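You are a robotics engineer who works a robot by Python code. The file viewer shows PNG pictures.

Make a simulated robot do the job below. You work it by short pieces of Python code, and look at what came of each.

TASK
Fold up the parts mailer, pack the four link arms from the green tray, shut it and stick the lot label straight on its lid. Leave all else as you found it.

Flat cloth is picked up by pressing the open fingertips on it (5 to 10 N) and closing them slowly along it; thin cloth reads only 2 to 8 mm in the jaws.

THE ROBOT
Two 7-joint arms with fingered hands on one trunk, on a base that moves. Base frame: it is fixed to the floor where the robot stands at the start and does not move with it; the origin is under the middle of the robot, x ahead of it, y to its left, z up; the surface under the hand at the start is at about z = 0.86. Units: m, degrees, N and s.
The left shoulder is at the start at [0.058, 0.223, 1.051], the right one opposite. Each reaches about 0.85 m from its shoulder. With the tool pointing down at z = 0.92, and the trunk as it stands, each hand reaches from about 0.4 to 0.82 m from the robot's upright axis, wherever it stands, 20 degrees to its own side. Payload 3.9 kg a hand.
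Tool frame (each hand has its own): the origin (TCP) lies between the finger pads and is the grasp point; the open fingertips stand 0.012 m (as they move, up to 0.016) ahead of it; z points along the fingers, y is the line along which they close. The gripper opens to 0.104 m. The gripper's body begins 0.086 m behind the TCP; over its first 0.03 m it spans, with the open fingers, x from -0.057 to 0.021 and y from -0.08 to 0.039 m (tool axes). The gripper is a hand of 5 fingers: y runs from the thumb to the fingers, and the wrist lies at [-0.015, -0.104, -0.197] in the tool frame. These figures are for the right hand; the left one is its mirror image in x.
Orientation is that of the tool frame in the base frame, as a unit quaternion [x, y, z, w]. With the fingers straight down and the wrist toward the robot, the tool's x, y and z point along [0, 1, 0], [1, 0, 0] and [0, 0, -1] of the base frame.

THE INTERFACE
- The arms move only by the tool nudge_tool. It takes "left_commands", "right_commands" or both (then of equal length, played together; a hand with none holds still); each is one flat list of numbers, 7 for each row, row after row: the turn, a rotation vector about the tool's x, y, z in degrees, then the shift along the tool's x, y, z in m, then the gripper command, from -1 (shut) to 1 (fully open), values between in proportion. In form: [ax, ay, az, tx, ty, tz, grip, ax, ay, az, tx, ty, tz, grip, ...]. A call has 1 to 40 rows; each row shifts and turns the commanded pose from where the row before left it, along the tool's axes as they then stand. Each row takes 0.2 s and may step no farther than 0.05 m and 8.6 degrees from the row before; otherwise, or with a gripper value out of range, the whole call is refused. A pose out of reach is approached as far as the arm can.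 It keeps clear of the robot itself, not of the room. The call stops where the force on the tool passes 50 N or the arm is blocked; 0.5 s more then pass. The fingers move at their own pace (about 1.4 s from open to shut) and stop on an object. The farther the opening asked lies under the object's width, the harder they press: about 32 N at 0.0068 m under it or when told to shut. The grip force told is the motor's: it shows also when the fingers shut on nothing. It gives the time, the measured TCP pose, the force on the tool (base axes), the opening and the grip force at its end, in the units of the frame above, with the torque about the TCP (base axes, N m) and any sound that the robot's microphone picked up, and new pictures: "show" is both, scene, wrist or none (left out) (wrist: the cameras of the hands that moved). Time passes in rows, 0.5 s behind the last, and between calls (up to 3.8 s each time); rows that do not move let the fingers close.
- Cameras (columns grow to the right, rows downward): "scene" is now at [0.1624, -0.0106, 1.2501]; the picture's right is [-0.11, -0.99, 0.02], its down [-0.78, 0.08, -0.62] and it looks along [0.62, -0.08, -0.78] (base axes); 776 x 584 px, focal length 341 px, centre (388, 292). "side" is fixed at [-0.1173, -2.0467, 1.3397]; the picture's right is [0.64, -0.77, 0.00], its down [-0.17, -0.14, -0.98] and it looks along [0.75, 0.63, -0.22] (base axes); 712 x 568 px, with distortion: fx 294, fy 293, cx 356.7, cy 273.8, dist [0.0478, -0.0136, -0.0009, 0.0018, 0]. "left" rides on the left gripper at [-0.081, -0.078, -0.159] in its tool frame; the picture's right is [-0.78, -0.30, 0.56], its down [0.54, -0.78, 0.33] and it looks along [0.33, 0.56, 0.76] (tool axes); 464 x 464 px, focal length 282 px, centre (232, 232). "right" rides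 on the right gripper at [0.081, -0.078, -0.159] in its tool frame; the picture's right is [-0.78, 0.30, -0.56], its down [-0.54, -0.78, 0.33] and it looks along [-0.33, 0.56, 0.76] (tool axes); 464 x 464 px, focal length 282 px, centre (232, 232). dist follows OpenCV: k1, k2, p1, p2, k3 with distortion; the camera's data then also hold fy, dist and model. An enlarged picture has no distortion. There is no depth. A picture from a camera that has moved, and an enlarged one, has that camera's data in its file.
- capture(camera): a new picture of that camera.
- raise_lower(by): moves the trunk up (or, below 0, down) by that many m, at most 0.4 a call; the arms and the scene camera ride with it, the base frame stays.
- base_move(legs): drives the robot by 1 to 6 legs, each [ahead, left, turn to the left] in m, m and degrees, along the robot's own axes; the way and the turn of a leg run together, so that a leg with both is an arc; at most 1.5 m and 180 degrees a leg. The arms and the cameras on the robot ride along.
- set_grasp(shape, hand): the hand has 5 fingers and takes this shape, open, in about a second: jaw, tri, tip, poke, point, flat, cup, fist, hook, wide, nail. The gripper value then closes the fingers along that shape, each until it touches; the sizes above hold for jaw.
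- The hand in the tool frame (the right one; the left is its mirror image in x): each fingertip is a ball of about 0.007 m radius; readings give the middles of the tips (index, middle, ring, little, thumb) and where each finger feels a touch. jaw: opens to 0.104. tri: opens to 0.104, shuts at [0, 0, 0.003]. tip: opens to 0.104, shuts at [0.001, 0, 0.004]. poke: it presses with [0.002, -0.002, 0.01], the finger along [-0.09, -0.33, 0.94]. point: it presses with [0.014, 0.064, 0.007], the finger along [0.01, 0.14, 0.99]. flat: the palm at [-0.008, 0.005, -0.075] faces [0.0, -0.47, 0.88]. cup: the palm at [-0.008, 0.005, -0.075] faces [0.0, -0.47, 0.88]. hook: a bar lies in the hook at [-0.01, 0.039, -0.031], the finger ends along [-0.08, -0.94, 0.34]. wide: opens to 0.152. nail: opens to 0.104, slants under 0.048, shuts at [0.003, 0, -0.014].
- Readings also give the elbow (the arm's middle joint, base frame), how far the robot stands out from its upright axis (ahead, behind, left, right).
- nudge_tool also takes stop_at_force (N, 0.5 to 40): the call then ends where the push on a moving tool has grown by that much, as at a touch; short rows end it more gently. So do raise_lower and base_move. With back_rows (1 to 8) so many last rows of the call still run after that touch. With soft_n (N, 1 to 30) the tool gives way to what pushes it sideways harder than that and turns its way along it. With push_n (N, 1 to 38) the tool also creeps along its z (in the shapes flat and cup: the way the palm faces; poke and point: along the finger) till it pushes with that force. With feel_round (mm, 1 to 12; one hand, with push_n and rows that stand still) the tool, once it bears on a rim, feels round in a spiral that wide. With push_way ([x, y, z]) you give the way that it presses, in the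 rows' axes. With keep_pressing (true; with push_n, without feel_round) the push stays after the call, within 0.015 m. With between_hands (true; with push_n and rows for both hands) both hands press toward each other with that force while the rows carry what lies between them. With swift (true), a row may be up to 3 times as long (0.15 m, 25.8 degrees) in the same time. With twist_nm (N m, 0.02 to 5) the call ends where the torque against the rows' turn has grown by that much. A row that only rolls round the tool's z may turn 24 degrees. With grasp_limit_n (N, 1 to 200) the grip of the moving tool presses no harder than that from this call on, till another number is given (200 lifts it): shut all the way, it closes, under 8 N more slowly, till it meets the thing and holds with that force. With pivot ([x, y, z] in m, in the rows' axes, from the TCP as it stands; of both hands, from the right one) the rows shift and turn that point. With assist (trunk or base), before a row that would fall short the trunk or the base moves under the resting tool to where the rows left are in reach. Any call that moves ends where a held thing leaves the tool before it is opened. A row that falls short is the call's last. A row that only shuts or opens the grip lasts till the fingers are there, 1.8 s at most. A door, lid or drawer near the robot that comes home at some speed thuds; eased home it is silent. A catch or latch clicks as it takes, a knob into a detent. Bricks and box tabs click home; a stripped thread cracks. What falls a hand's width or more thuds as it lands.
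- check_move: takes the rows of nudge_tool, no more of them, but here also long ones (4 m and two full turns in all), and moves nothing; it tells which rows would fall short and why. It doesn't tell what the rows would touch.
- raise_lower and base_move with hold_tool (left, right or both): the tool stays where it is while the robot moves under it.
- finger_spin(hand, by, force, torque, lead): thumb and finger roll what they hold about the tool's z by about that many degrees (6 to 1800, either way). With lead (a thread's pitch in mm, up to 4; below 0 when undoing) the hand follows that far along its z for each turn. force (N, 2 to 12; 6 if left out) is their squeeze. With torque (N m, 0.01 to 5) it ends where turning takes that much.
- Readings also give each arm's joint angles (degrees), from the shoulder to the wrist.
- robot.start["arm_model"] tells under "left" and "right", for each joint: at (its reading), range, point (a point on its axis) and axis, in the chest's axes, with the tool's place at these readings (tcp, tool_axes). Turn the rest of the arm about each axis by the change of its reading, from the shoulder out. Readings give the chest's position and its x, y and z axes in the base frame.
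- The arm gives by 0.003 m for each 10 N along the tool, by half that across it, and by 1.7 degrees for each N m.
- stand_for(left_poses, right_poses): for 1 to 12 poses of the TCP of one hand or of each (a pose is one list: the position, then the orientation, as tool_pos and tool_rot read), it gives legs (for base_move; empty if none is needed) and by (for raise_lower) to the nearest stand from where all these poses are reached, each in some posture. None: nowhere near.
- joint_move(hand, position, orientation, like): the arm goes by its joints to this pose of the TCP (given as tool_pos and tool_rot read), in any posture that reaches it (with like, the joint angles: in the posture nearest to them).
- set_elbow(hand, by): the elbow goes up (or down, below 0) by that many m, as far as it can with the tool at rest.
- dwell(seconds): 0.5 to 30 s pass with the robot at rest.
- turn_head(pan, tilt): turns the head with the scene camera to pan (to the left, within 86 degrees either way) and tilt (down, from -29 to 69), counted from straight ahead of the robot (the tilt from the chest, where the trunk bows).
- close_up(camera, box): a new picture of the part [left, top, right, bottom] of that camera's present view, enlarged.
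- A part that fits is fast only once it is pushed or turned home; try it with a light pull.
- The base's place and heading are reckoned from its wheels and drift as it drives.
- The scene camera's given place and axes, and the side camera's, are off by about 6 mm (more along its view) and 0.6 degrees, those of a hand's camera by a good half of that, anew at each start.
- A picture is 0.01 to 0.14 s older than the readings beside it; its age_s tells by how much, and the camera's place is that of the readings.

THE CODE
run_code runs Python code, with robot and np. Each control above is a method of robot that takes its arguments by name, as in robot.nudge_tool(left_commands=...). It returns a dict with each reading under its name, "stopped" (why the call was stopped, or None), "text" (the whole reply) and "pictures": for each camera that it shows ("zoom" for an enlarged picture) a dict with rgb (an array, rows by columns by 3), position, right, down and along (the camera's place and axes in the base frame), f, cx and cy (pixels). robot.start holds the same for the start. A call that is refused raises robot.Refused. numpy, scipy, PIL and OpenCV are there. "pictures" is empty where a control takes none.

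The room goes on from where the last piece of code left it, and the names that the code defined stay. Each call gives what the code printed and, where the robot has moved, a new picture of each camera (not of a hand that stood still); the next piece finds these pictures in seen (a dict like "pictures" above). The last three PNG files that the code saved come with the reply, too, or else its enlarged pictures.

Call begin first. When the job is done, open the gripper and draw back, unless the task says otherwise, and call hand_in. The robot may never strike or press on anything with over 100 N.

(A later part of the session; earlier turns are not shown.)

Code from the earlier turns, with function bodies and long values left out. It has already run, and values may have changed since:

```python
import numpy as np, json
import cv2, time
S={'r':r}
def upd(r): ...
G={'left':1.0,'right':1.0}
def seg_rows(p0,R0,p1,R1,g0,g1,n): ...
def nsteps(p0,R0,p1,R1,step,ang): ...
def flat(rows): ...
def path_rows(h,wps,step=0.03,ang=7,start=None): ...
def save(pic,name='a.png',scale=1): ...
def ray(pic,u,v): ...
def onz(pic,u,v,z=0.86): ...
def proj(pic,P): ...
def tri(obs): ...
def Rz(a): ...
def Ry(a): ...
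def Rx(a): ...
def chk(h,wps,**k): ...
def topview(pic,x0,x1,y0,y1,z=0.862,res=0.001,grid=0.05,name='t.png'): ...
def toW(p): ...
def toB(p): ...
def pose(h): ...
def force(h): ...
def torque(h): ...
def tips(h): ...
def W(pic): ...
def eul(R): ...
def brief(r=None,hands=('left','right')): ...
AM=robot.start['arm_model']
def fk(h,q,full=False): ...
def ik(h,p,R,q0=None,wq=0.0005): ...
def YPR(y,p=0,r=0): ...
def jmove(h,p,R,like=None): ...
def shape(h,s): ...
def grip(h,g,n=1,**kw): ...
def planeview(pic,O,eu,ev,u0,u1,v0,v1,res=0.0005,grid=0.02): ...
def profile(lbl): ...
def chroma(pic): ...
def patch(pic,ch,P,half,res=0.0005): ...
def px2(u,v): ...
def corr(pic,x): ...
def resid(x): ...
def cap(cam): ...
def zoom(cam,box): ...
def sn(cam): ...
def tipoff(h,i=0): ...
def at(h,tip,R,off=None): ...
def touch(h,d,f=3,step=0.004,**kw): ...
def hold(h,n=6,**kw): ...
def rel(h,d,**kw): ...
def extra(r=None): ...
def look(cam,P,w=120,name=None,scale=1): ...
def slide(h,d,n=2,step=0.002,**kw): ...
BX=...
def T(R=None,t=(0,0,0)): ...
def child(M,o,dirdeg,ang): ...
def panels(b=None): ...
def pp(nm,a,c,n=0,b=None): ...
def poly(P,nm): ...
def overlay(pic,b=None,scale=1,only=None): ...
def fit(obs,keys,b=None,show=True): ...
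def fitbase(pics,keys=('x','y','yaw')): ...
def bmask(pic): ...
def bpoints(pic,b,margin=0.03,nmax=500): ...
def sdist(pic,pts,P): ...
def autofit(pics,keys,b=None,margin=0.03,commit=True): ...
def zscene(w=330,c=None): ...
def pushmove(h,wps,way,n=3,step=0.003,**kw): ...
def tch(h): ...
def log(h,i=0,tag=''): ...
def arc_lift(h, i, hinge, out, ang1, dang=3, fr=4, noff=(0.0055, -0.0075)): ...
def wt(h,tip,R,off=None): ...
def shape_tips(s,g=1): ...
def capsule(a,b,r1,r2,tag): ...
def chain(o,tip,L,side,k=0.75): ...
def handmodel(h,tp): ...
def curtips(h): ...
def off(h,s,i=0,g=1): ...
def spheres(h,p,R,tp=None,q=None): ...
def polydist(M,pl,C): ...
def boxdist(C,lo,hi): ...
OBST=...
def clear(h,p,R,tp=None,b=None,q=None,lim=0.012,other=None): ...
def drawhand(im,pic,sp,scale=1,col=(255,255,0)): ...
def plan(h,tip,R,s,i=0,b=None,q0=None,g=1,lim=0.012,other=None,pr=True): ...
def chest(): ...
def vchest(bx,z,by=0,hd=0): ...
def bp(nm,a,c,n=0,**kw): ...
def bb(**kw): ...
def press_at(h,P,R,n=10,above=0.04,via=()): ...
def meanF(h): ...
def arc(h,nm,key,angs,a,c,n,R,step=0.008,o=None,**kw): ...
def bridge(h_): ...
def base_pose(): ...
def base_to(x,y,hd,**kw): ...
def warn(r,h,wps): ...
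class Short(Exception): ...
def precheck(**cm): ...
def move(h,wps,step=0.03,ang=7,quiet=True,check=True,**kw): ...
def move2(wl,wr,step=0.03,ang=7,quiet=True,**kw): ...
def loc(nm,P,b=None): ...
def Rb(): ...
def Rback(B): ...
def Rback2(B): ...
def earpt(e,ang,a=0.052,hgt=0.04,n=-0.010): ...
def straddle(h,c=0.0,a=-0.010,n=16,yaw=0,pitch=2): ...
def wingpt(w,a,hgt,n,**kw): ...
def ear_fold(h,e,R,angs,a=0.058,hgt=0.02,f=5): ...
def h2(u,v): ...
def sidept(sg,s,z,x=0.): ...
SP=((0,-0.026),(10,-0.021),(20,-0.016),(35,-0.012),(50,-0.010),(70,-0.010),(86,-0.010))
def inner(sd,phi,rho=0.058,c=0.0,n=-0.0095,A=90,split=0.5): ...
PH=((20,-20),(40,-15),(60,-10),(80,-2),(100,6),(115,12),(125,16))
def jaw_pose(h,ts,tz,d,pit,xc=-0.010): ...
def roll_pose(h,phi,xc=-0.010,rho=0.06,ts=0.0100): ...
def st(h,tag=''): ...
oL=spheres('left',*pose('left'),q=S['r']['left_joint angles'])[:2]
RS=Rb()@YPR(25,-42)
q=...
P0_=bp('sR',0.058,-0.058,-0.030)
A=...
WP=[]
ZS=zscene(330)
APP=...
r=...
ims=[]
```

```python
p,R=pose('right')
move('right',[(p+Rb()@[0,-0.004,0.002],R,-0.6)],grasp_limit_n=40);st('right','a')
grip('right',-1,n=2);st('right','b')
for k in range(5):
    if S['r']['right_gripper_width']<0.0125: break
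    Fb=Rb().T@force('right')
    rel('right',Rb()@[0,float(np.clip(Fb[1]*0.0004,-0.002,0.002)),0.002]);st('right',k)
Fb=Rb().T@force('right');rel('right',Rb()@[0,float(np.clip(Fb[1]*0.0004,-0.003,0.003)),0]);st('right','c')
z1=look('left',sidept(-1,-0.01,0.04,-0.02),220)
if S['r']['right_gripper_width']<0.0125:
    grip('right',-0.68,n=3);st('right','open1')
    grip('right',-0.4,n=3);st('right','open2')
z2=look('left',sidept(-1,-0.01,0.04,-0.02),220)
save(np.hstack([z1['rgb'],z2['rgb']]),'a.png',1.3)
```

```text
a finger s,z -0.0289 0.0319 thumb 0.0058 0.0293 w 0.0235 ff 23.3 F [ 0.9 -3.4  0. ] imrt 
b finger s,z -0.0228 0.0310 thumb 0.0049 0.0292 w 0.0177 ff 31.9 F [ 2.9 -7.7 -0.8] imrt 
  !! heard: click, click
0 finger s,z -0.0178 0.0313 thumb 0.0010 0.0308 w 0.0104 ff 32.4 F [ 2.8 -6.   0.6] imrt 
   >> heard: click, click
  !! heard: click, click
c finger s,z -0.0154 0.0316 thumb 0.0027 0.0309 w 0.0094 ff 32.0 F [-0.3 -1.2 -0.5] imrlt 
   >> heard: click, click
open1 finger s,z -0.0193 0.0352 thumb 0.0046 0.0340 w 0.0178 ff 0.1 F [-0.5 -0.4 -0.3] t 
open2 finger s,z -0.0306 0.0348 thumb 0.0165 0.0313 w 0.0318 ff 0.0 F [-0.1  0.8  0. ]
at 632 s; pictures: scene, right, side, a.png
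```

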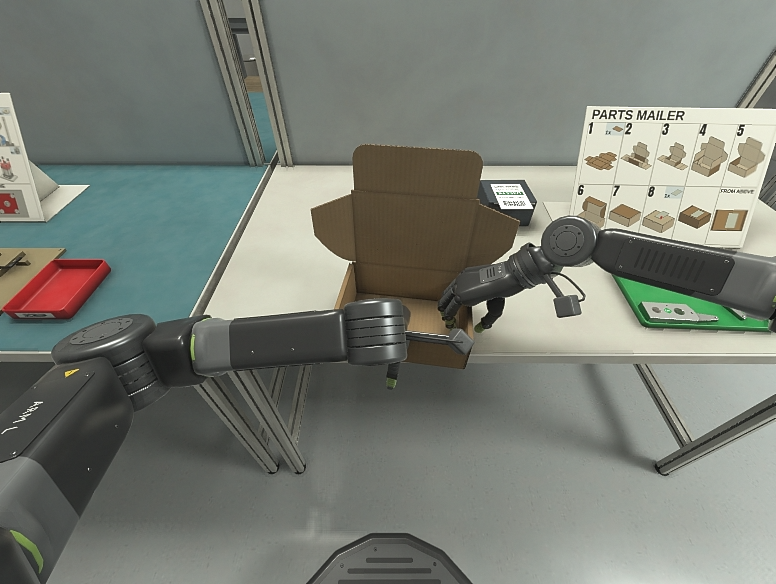

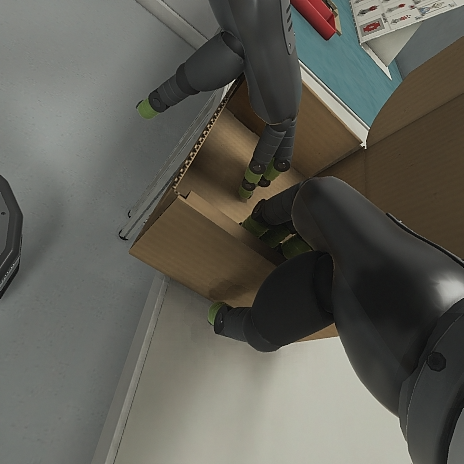

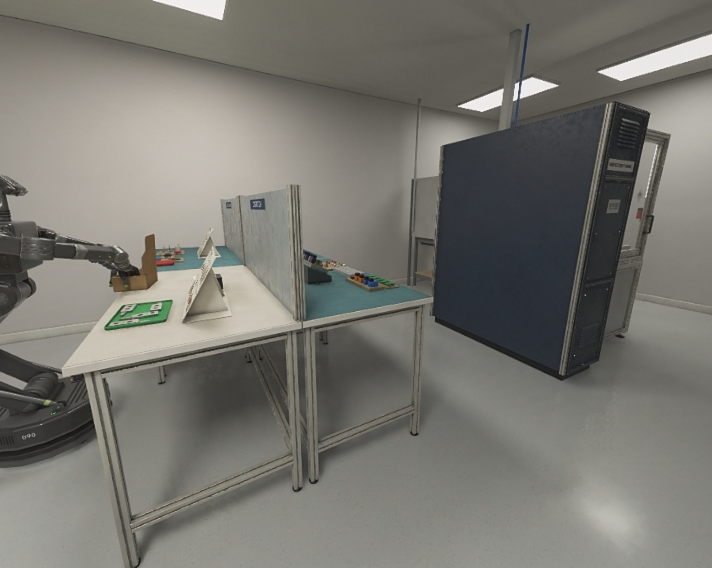

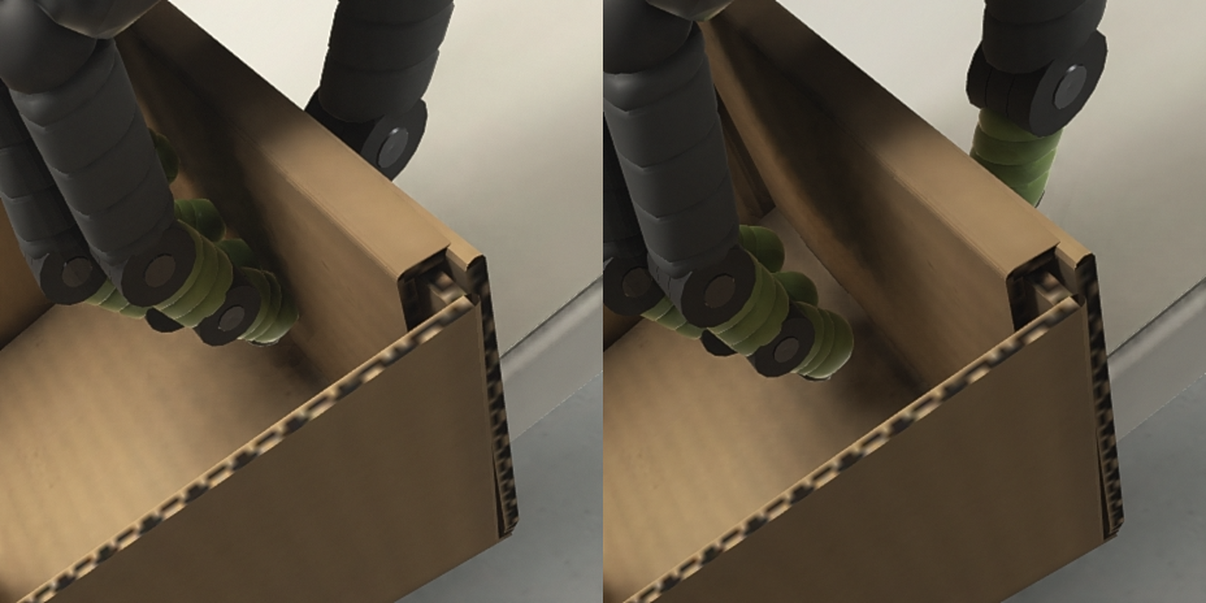

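```python
BX.update(sR=90,rR=90,iR=90)
p,R=pose('left');move('left',[(p+[-0.003,0,0.11],),(p+[-0.03,0.2,0.14],YPR(-20,0))],step=0.02)
autofit([zscene(330),cap('right'),cap('left')],['x','y','yaw','B','lid'],margin=0.012)
grip('right',-1,n=2,grasp_limit_n=18);st('right')
autofit([zscene(330),cap('right'),cap('left')],['x','y','yaw'],margin=0.02)
c0=np.array([BX['x'],BX['y'],0]);dy=-BX['yaw'];p,R=pose('right');c1=np.array([0.45,-0.03,0])
move('right',[(c1+Rz(dy)@(p-c0)+[0,0,0.001],Rz(dy)@R)],step=0.006,ang=2)
BX.update(x=0.45,y=-0.03,yaw=0);st('right')
grip('right',-0.2,n=2,grasp_limit_n=200)
rel('right',[0,0,0.11],step=0.015);rel('right',[-0.05,-0.12,0.03])
ZS=zscene(330);autofit([ZS,cap('right'),cap('left')],['x','y','yaw','B','lid','wL','wR'],margin=0.025)
save(overlay(ZS),'a.png');save(look('scene',bp('base',0,0,0.04),190),'b.png',1.4)
```

```text
!! left off target by 0.007 None
x=0.3795 y=-0.0242 yaw=-8.2(0) B=87.0(0) lid=-1.1(1) | med 0.74 [582, 390, 532]
 finger s,z -0.0119 0.0319 thumb 0.0076 0.0326 w 0.0026 ff 18.0 F [-0.1  1.1  0.1] imrlt 
x=0.3826 y=-0.0270 yaw=-10.3(0) | med 0.69 [579, 619, 538]
 finger s,z -0.0126 0.0328 thumb 0.0060 0.0339 w 0.0027 ff 18.4 F [ 1.  -1.3  0.2] imrlt 
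x=0.4552 y=-0.0307 yaw=-1.8(0) B=85.2(1) lid=0.8(1) wL=15.6(1) wR=6.2(2) | med 0.69 [473, 345, 384]
at 648 s; pictures: scene, right, left, side, a.png, b.png
```

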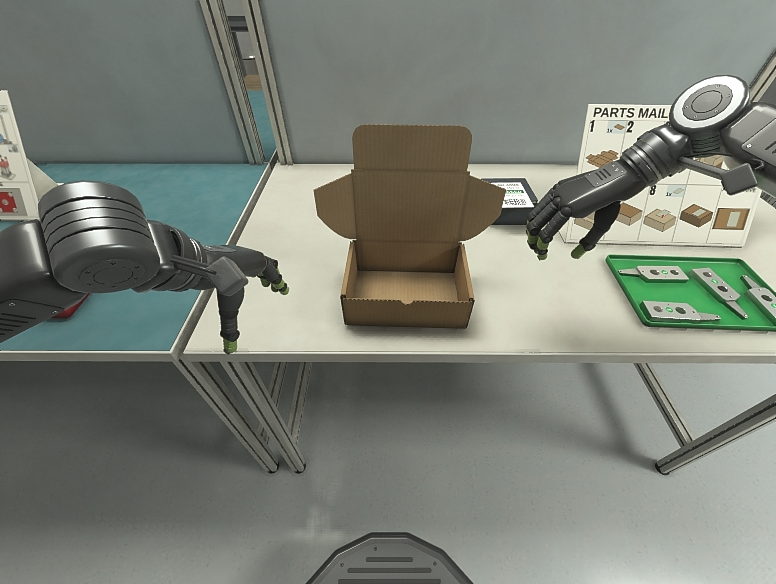

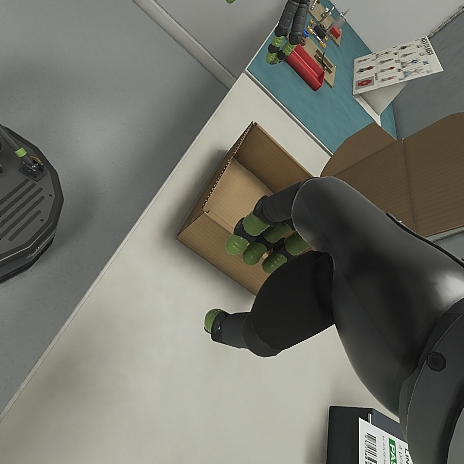

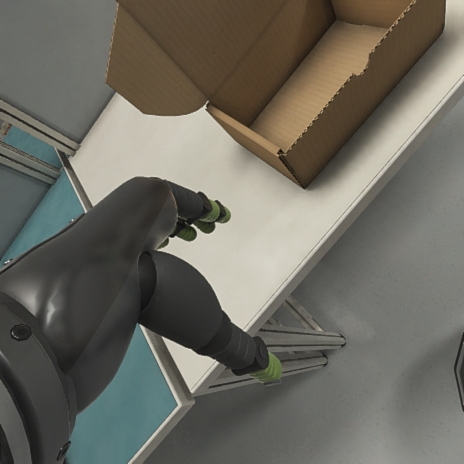

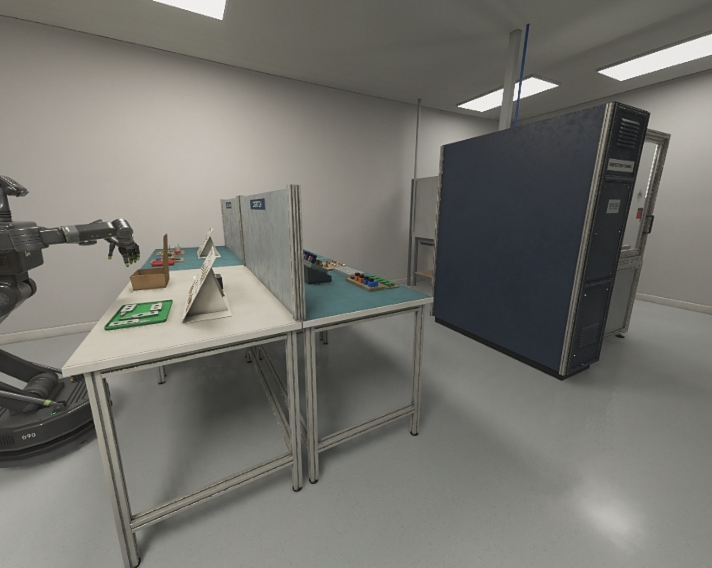

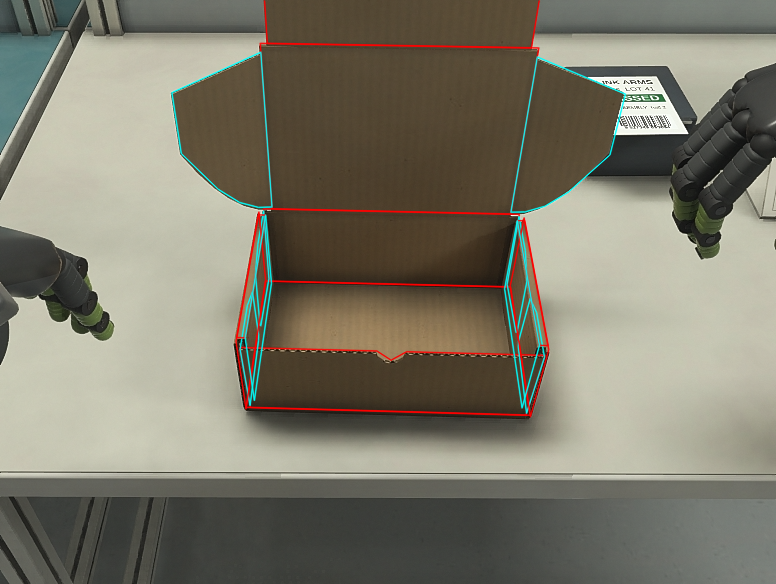

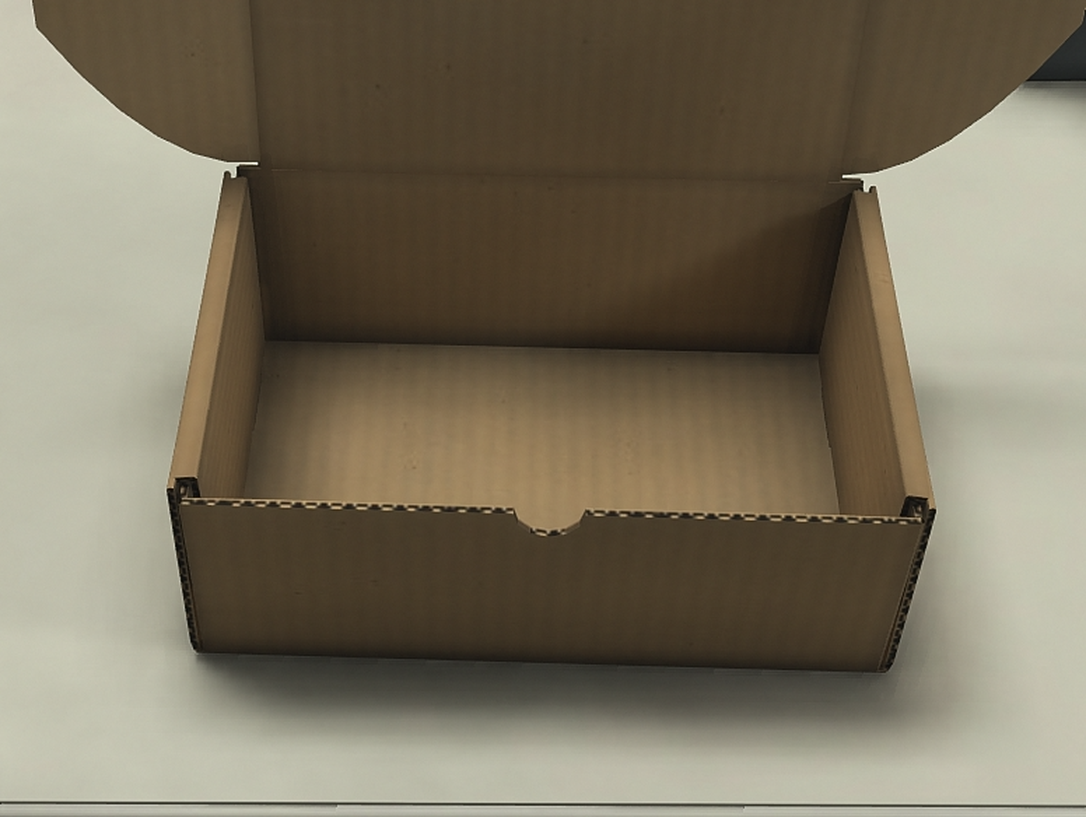

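```python
move2([([0.25,0.33,1.05],YPR(-10,0))],[([0.36,-0.2,1.1],YPR(45,0))])
base_to(-0.08,-0.32,0)
upd(robot.turn_head(pan=-22,tilt=48))
brief()
ZT=look('scene',[0.48,-0.68,0.87],300)
im=topview(ZT,0.33,0.65,-0.90,-0.46,z=0.875,res=0.0004,grid=0.02)
```

```text
base [-0.08  -0.321  0.   ] None
t 654.4 stopped: None
  left p [0.2846 0.0085 1.0493] ypr [-10.2   0.1   0.5] F [-0.1  0.2 -0.2] T [ 0.03 -0.01  0.  ] w 0.1032 ff 0.0 J [ 69  90 -50 132  80 -72  35]
  right p [ 0.3938 -0.5209  1.1018] ypr [45.5 -0.3 -0.3] F [-1.  0.  1.] T [-0.01 -0.03  0.04] w 0.0403 ff 0.0 J [117  59 -98 105 104 -61   2]
at 654 s; pictures: scene, right, left, side, t.png
```

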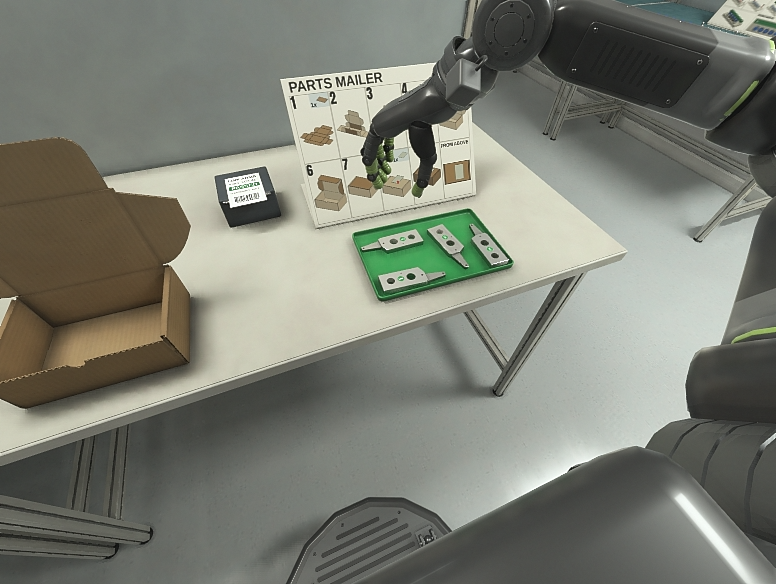

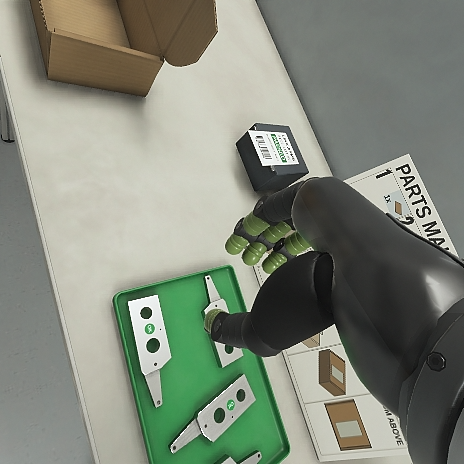

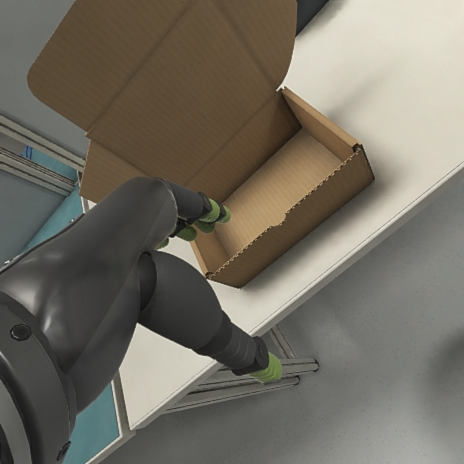

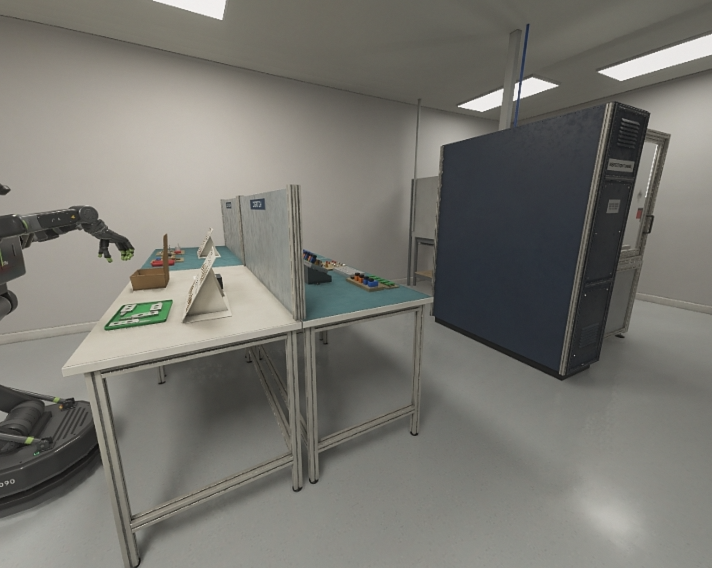

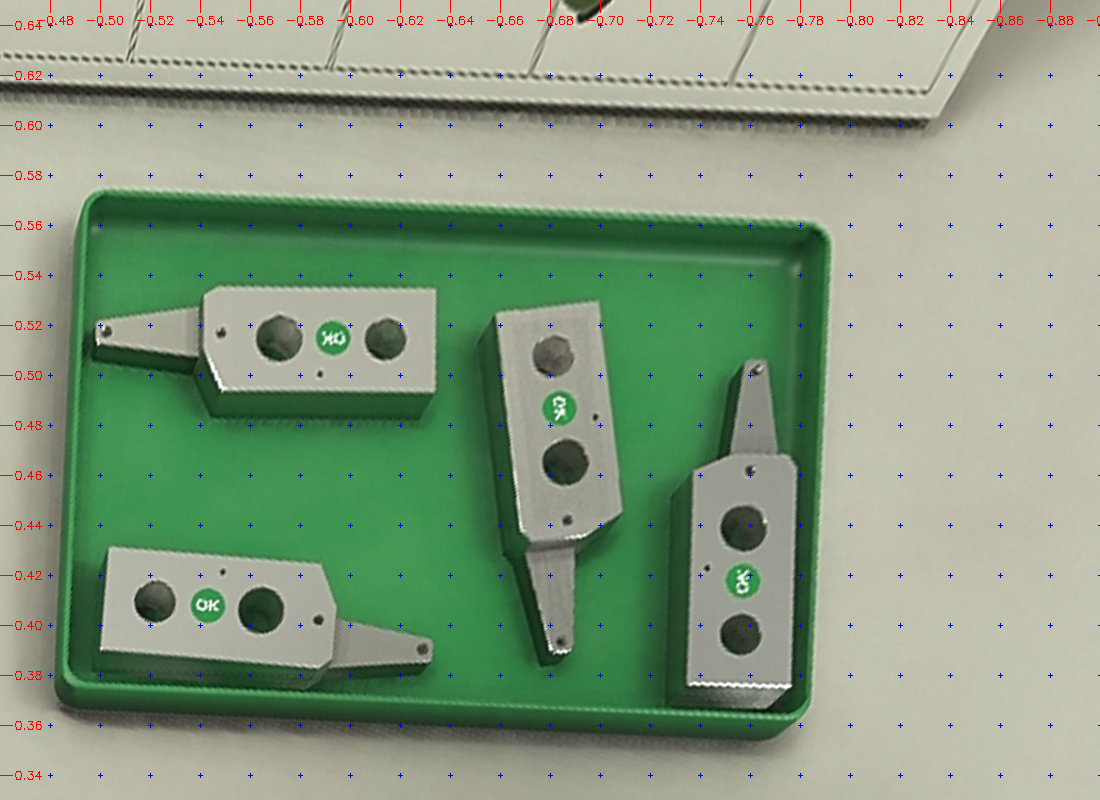

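```python
move('right',[([0.50,-0.74,1.07],YPR(25,0))])
ZR=cap('right');ZT=look('scene',[0.48,-0.64,0.87],230)
def stickers(pic):
    a=pic['rgb'].astype(float);s=a.sum(2)+1
    gray=((np.ptp(a,axis=2)/s<0.05)&(s>250)).astype(np.uint8)
    g=((a[...,1]-a[...,0])/s>0.08).astype(np.uint8)
    g=cv2.morphologyEx(g,cv2.MORPH_CLOSE,np.ones((3,3),np.uint8))
    out=[]
    for c in cv2.findContours(g,cv2.RETR_LIST,cv2.CHAIN_APPROX_NONE)[0]:
        if 20<len(c)<130:
            (u,v),(w,h),_=cv2.fitEllipse(c);out.append((round(u,1),round(v,1),round(w),round(h)))
    return out
print(stickers(ZR));print(stickers(ZT))
save(ZR,'a.png',2);save(ZT,'b.png')
```

```text
[(69.8, 394.6, 15, 20), (89.9, 377.8, 12, 16), (108.3, 362.2, 15, 19), (207.5, 324.3, 7, 13), (90.6, 294.6, 15, 17), (105.9, 281.9, 10, 12), (119.8, 270.6, 10, 13), (317.4, 311.5, 13, 120), (268.6, 263.6, 10, 18), (250.1, 251.1, 10, 16), (235.6, 243.1, 5, 13), (294.6, 241.4, 13, 15), (269.9, 230.9, 8, 17), (80.8, 208.7, 9, 11)]
[(263.0, 418.0, 7, 21), (295.1, 404.0, 17, 23), (329.2, 397.0, 21, 28), (610.9, 332.5, 3, 14), (594.6, 304.0, 14, 22), (576.1, 288.5, 6, 24), (461.4, 288.2, 8, 24), (267.7, 280.9, 11, 20), (301.2, 270.2, 14, 20), (333.5, 267.0, 7, 13), (443.2, 264.0, 14, 21)]
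at 657 s; pictures: scene, right, side, a.png, b.png
```

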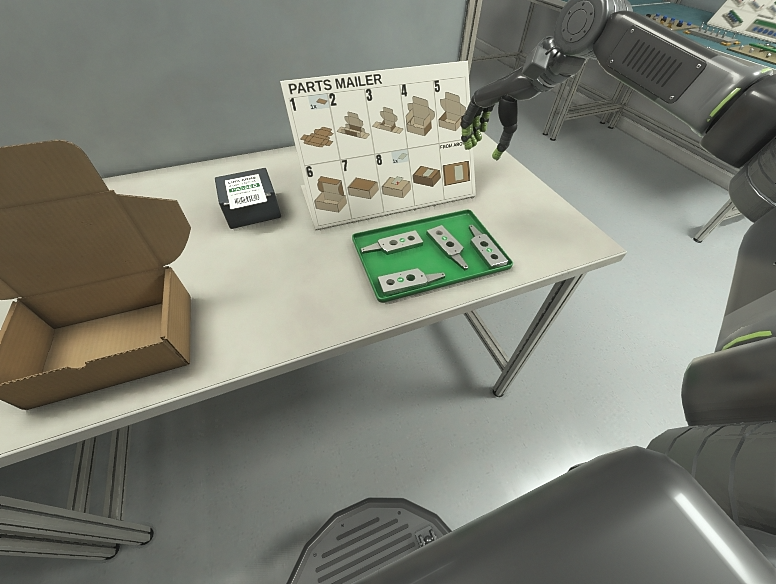

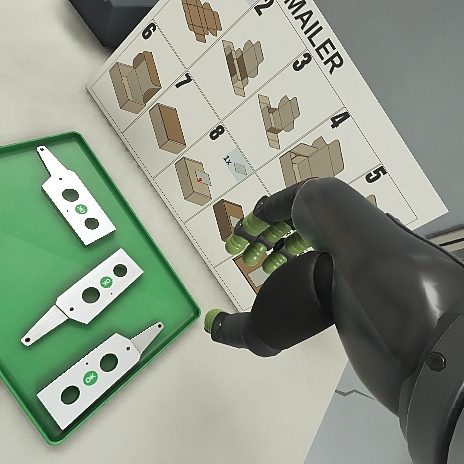

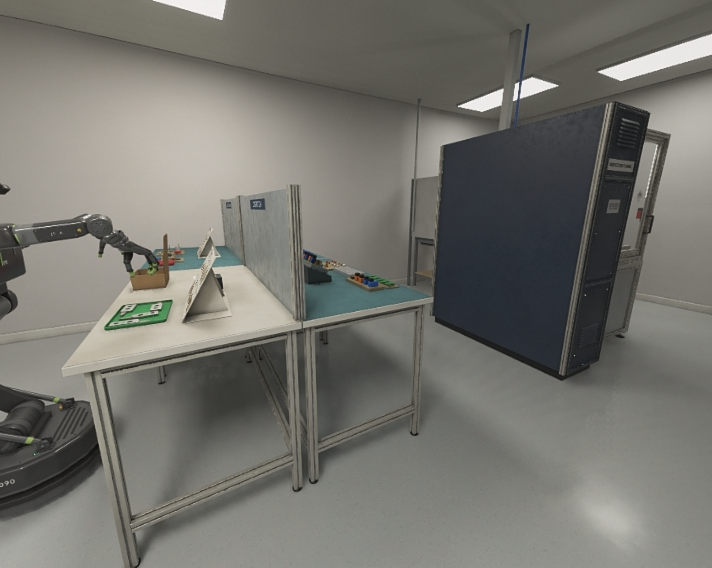

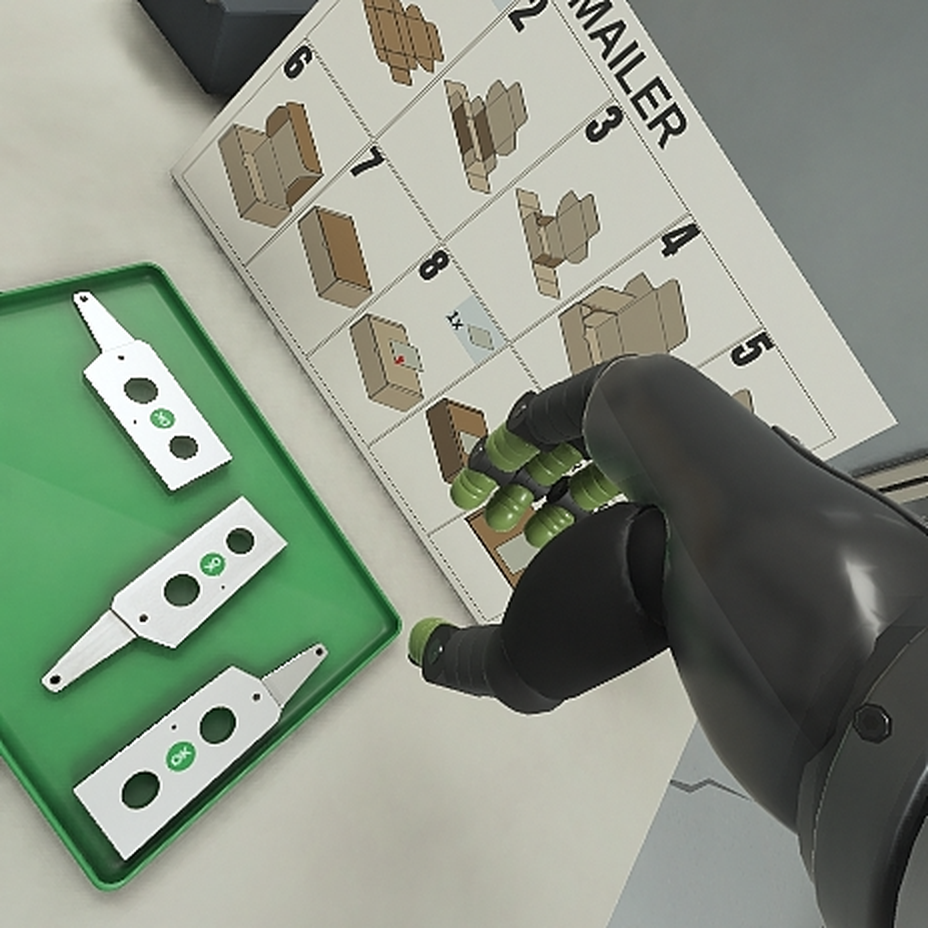

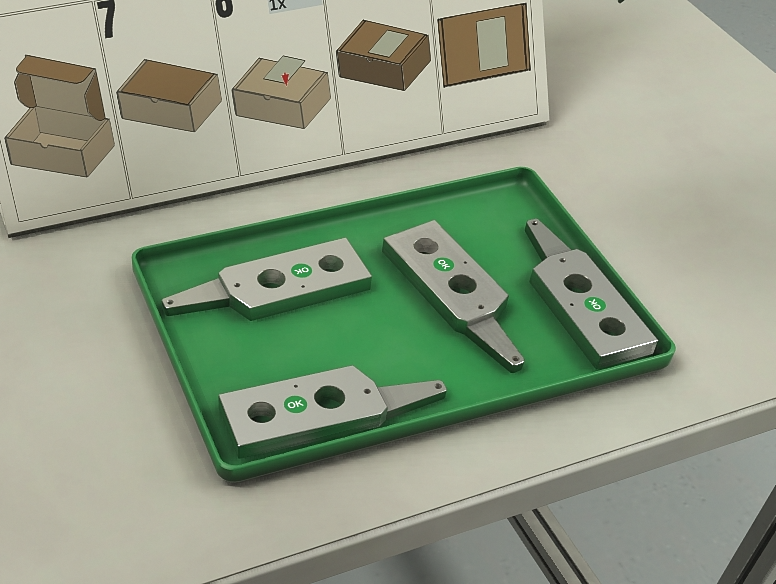

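```python
pairs={'A ok':((80.8,208.7),(301.2,270.2)),'B ok':((105.9,281.9),(443.2,264)),'C ok':((89.9,377.8),(594.6,304)),'A tonguehole':(h2(84,298),(170,302)),'B tonguehole':(h2(55,681),(516,358)),'C tonguehole':(h2(319,652),(534,223)),
'C c1':(h2(75,792),(601,358)),'C c2':(h2(124,858),(657,343)),'tray FR':(h2(105,885),(672,352)),'tray BR':(h2(401,628),(526,169)),'tray BL':(h2(155,264),(137,251)),'card BL':(h2(175,176),(10,236)),'card BR':(h2(484,622),(549,120))}
for k,(a,b_) in pairs.items(): print(k,tri([(ZR,*a),(ZT,*b_)]))
```

```text
A ok (array([ 0.513 , -0.5919,  0.8771]), [0.00043071185346590544, 0.000430711853466056])
B ok (array([ 0.4853, -0.6825,  0.8765]), [9.600223575516743e-05, 9.600223575537104e-05])
C ok (array([ 0.4162, -0.7555,  0.8766]), [6.511502960291597e-05, 6.511502960294941e-05])
A tonguehole (array([ 0.5205, -0.5032,  0.8723]), [0.0007829122306180245, 0.0007829122306180771])
B tonguehole (array([ 0.3958, -0.6869,  0.8722]), [1.774690751068708e-05, 1.774690751067611e-05])
C tonguehole (array([ 0.5052, -0.7647,  0.8716]), [3.100825132636948e-05, 3.100825132610225e-05])
C c1 (array([ 0.376 , -0.7356,  0.8732]), [5.3156508419126736e-05, 5.3156508419291684e-05])
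C c2 (array([ 0.3746, -0.7752,  0.8734]), [0.0003667589388281561, 0.0003667589388283107])
tray FR (array([ 0.3637, -0.7782,  0.8747]), [0.0004885978004179327, 0.0004885978004181657])
tray BR (array([ 0.5587, -0.7902,  0.8725]), [0.0004906566141952356, 0.0004906566141950964])
tray BL (array([ 0.5695, -0.4971,  0.8777]), [0.0010688474378663102, 0.0010688474378663252])
card BL (array([ 0.6342, -0.4251,  0.8614]), [0.0011028936762520938, 0.0011028936762521365])
card BR (array([ 0.6111, -0.8355,  0.8719]), [0.004992081252988176, 0.004992081252988079])
at 657 s; pictures: none, as the robot has not moved
```

```python
OBST['card']=([0.62,-0.85,0.86],[0.85,-0.42,1.13]);OBST['tray']=([0.362,-0.79,0.86],[0.572,-0.485,0.863])
BX.update(B=85.5,lid=0,F=85)
for s in('jaw','tri'):
  for xx in(-0.04,-0.03,-0.02,0,0.015,0.025,0.035):
    R=Rb()@YPR(0,0);p=bp('base',xx,0,0.0125);q,ep,er=ik('right',p,R)
    print(s,xx,q.round(),round(ep,3),clear('right',p,R,shape_tips(s,-0.02),q=q,lim=0.008))
```

```text
jaw -0.04 [ 75. -22. -90.  57.  36. -73.  87.] 0.032 {'base': 'm3:1 i3:2 t3:2', 'F': 't1:-12 t2:-10 t3:-9', 'table': 'm3:3 i3:4 t3:4'}
jaw -0.03 [ 75. -22. -90.  55.  36. -71.  86.] 0.033 {'base': 'm3:1 i3:2 t3:2', 'F': 't2:-3 t1:-3 t3:-2', 'table': 'm3:3 i3:4 t3:4'}
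jaw -0.02 [ 76. -22. -90.  53.  36. -70.  85.] 0.035 {'base': 'm3:1 i3:2 t3:2', 'F': 't2:7 t1:7', 'table': 'm3:3 i3:4 t3:4'}
jaw 0 [ 76. -22. -90.  50.  37. -67.  83.] 0.038 {'base': 'm3:1 i3:2 t3:2', 'table': 'm3:3 i3:4 t3:4'}
jaw 0.015 [ 76. -22. -90.  48.  37. -64.  82.] 0.041 {'base': 'm3:1 i3:2 t3:2', 'B': 'm1:4 m2:4', 'table': 'm3:3 i3:4 t3:4'}
jaw 0.025 [ 77. -22. -90.  47.  38. -63.  81.] 0.043 {'base': 'm3:1 i3:2 t3:2', 'B': 'm1:-6 m2:-6 r1:-2', 'table': 'm3:3 i3:4 t3:4'}
jaw 0.035 [ 77. -22. -90.  45.  38. -61.  80.] 0.046 {'base': 'm3:1 i3:2 t3:2', 'B': 'm1:-10 r1:-9 r2:-8', 'lid': 'm1:1 r1:4 i1:5', 'table': 'm3:3 i3:4 t3:4'}
tri -0.04 [ 75. -22. -90.  57.  36. -73.  87.] 0.032 {'base': 'm3:1 i3:2 t3:2', 'F': 't1:-12 t2:-10 t3:-9', 'table': 'm3:3 i3:4 t3:4'}
tri -0.03 [ 75. -22. -90.  55.  36. -71.  86.] 0.033 {'base': 'm3:1 i3:2 t3:2', 'F': 't2:-3 t1:-3 t3:-2', 'table': 'm3:3 i3:4 t3:4'}
tri -0.02 [ 76. -22. -90.  53.  36. -70.  85.] 0.035 {'base': 'm3:1 i3:2 t3:2', 'F': 't2:7 t1:7', 'table': 'm3:3 i3:4 t3:4'}
tri 0 [ 76. -22. -90.  50.  37. -67.  83.] 0.038 {'base': 'm3:1 i3:2 t3:2', 'table': 'm3:3 i3:4 t3:4'}
tri 0.015 [ 76. -22. -90.  48.  37. -64.  82.] 0.041 {'base': 'm3:1 i3:2 t3:2', 'B': 'm1:4 m2:4', 'table': 'm3:3 i3:4 t3:4'}
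tri 0.025 [ 77. -22. -90.  47.  38. -63.  81.] 0.043 {'base': 'm3:1 i3:2 t3:2', 'B': 'm1:-6 m2:-6 m3:2', 'table': 'm3:3 i3:4 t3:4'}
tri 0.035 [ 77. -22. -90.  45.  38. -61.  80.] 0.046 {'base': 'm3:1 i3:2 t3:2', 'B': 'm1:-10 m2:-8 m3:-8', 'lid': 'm1:1 i1:5', 'table': 'm3:3 i3:4 t3:4'}
at 657 s; pictures: none, as the robot has not moved
```

```python
import inspect
print(base_pose()); brief()
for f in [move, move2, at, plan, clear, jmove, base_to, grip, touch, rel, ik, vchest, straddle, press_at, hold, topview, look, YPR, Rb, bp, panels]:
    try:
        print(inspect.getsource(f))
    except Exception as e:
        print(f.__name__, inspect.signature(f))
p=cap('scene'); save(p,'s.png',1.5)
```

```text
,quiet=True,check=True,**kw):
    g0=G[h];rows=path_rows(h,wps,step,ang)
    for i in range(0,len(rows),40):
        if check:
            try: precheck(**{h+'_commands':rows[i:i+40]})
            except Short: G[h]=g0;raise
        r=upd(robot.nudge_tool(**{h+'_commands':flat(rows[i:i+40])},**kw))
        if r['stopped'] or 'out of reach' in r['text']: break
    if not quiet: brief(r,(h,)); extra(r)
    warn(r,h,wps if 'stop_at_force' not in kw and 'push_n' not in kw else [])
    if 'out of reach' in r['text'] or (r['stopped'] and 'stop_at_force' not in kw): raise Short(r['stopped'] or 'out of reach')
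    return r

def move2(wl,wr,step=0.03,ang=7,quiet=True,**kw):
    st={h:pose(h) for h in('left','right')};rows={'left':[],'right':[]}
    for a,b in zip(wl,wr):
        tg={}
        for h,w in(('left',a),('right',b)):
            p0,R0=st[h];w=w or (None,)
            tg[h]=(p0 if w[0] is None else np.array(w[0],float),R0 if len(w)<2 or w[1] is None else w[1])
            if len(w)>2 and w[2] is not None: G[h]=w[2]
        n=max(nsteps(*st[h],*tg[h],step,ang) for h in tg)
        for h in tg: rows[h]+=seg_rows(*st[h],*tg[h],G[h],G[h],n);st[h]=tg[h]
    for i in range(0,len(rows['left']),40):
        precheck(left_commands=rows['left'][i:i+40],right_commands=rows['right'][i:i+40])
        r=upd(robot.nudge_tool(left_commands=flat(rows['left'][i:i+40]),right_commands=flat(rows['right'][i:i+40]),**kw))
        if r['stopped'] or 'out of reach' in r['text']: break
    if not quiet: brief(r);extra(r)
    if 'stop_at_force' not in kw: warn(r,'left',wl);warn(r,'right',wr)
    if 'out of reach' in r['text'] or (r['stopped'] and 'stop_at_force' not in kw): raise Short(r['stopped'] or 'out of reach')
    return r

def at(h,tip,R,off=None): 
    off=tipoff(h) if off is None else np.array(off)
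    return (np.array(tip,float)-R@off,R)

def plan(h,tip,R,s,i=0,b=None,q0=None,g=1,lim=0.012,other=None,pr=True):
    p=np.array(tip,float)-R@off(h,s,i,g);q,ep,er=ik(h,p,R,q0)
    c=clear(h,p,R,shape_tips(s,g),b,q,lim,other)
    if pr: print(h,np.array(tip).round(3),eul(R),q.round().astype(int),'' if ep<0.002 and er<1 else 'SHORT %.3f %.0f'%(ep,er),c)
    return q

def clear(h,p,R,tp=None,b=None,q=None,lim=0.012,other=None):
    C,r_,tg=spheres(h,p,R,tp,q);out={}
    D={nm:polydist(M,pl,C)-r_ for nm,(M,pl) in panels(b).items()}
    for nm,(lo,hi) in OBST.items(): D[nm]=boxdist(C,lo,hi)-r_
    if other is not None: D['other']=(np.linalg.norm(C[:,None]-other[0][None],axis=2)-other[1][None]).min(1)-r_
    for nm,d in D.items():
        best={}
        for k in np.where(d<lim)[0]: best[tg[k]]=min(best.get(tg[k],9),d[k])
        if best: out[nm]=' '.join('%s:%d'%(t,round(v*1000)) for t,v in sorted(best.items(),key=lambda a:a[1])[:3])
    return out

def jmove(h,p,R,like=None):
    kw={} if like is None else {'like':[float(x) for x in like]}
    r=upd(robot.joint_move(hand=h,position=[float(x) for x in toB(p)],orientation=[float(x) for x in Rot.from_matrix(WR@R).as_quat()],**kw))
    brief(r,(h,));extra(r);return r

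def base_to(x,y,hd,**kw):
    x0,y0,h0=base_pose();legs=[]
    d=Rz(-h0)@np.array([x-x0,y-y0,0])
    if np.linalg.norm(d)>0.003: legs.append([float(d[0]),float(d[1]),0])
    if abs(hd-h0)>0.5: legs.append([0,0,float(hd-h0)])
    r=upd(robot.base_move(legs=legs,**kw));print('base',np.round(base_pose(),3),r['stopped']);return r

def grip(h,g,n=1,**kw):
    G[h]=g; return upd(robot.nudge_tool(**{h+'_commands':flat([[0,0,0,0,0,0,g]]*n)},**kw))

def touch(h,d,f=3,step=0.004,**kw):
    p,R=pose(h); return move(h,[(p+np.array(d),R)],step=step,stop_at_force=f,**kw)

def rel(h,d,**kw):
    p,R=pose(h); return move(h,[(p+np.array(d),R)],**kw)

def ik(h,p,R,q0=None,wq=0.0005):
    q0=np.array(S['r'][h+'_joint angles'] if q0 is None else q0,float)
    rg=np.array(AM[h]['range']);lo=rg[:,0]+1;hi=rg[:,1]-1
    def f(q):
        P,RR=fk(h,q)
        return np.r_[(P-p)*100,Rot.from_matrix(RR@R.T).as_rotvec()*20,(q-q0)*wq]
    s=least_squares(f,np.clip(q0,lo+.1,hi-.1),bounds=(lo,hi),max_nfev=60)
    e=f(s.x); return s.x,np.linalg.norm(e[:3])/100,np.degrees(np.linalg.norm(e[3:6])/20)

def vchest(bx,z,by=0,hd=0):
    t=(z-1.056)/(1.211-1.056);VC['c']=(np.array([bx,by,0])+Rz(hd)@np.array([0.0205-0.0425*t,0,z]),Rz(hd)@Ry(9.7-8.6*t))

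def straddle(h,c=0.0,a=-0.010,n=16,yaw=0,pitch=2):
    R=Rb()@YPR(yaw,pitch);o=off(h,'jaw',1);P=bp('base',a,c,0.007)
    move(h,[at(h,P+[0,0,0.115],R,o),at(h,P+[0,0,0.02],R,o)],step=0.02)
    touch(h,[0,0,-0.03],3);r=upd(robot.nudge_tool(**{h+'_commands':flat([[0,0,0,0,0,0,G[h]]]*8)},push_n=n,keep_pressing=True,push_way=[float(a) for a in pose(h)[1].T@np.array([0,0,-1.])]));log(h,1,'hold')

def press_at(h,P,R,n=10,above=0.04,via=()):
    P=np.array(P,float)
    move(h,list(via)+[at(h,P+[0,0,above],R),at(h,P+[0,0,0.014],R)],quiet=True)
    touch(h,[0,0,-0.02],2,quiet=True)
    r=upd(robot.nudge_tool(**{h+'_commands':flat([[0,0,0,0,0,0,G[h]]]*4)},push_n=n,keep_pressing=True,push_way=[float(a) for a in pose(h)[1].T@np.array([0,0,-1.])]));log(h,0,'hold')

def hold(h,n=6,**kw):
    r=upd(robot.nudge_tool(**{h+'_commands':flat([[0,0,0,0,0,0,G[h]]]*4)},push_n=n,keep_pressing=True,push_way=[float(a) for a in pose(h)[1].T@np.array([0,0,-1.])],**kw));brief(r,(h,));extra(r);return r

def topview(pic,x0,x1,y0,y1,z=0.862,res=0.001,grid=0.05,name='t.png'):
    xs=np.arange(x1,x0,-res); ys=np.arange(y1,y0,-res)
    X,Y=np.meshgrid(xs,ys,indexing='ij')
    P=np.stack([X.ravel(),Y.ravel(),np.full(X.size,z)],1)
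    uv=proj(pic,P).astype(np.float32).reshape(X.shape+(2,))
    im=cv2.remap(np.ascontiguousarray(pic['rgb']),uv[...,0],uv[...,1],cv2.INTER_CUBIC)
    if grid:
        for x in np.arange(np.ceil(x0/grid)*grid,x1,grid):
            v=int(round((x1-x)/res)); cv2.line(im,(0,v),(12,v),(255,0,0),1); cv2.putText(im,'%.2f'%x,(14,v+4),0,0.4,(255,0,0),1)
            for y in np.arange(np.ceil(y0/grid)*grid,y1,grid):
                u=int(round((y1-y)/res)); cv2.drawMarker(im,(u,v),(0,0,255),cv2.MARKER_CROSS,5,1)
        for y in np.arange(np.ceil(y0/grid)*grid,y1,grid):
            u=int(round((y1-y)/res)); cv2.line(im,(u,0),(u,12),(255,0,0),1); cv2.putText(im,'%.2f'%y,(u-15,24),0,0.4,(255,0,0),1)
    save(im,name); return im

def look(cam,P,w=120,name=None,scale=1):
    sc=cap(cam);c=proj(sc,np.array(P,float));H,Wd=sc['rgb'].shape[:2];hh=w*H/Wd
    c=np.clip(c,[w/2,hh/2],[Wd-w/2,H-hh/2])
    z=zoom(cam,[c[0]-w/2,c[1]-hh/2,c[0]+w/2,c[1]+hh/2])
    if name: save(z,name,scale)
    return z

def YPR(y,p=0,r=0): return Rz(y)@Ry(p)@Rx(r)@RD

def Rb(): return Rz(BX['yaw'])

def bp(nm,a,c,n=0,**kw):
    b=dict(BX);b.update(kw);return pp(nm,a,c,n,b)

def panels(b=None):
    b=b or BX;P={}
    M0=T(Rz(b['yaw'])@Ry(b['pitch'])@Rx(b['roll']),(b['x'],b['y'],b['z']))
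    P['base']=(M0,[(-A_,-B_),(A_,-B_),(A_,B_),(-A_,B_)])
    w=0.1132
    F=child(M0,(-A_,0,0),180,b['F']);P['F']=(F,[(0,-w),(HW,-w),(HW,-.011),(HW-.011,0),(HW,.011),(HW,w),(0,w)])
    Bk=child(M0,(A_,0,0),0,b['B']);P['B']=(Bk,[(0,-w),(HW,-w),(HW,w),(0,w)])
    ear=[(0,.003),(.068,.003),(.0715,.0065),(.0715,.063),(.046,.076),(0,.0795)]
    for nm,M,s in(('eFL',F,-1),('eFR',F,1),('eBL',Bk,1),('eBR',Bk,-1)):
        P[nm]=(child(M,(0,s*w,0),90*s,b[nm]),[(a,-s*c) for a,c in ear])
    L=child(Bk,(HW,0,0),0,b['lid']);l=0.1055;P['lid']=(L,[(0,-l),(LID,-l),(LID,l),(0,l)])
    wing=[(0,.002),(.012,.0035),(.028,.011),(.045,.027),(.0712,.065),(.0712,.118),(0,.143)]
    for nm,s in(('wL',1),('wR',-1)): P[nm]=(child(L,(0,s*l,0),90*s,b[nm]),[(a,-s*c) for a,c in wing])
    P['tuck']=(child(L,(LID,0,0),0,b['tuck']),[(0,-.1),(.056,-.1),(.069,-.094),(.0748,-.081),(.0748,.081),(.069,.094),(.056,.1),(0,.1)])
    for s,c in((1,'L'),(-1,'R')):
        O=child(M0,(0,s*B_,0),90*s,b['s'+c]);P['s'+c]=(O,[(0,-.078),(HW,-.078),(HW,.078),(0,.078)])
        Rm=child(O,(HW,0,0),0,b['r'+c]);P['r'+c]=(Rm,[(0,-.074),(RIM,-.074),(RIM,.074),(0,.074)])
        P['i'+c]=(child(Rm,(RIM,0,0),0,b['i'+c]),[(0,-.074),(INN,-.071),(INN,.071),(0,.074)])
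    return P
at 657 s; pictures: s.png
```

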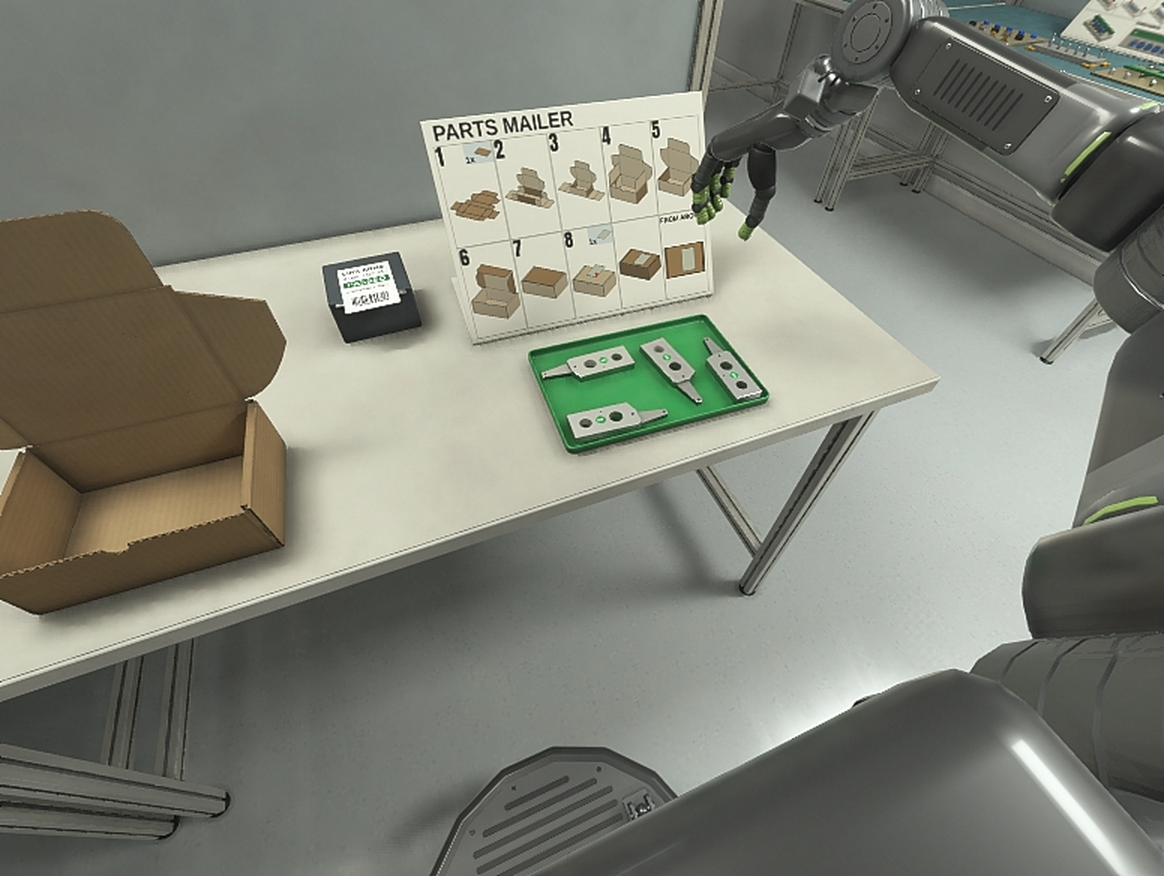

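```python
z=zoom('scene',[285,150,480,235]);save(z,'card.png',1.3)
z=zoom('scene',[345,195,525,310]);save(z,'tray.png',1.3)
print(OBST)
print(AM['right']['range'])
brief()
```

```text
{'table': ([0.3175, -1.1, 0.83], [1.1, 1.5, 0.86]), 'holder': ([0.7, -0.38, 0.86], [0.85, -0.235, 0.935]), 'tray': ([0.362, -0.79, 0.86], [0.572, -0.485, 0.863]), 'card': ([0.62, -0.85, 0.86], [0.85, -0.42, 1.13])}
[[-66.0, 170.0], [-23.0, 147.0], [-147.0, 147.0], [2.0, 144.0], [-164.0, 164.0], [-115.0, 115.0], [-172.0, 172.0]]
t 656.6 stopped: None
  left p [0.2868 0.0082 1.0498] ypr [-10.2   0.1   0.5] F [ 0.3  0.3 -0.3] T [ 0.01 -0.01  0.02] w 0.1032 ff 0.0 J [ 69  90 -50 133  80 -72  35]
  right p [ 0.4991 -0.7412  1.0686] ypr [25.2  0.1  0.6] F [-0.2 -0.2  0.2] T [ 0.01 -0.01  0.03] w 0.0403 ff 0.1 J [108  60 -98  68 107 -63 -20]
at 657 s; pictures: card.png, tray.png
```

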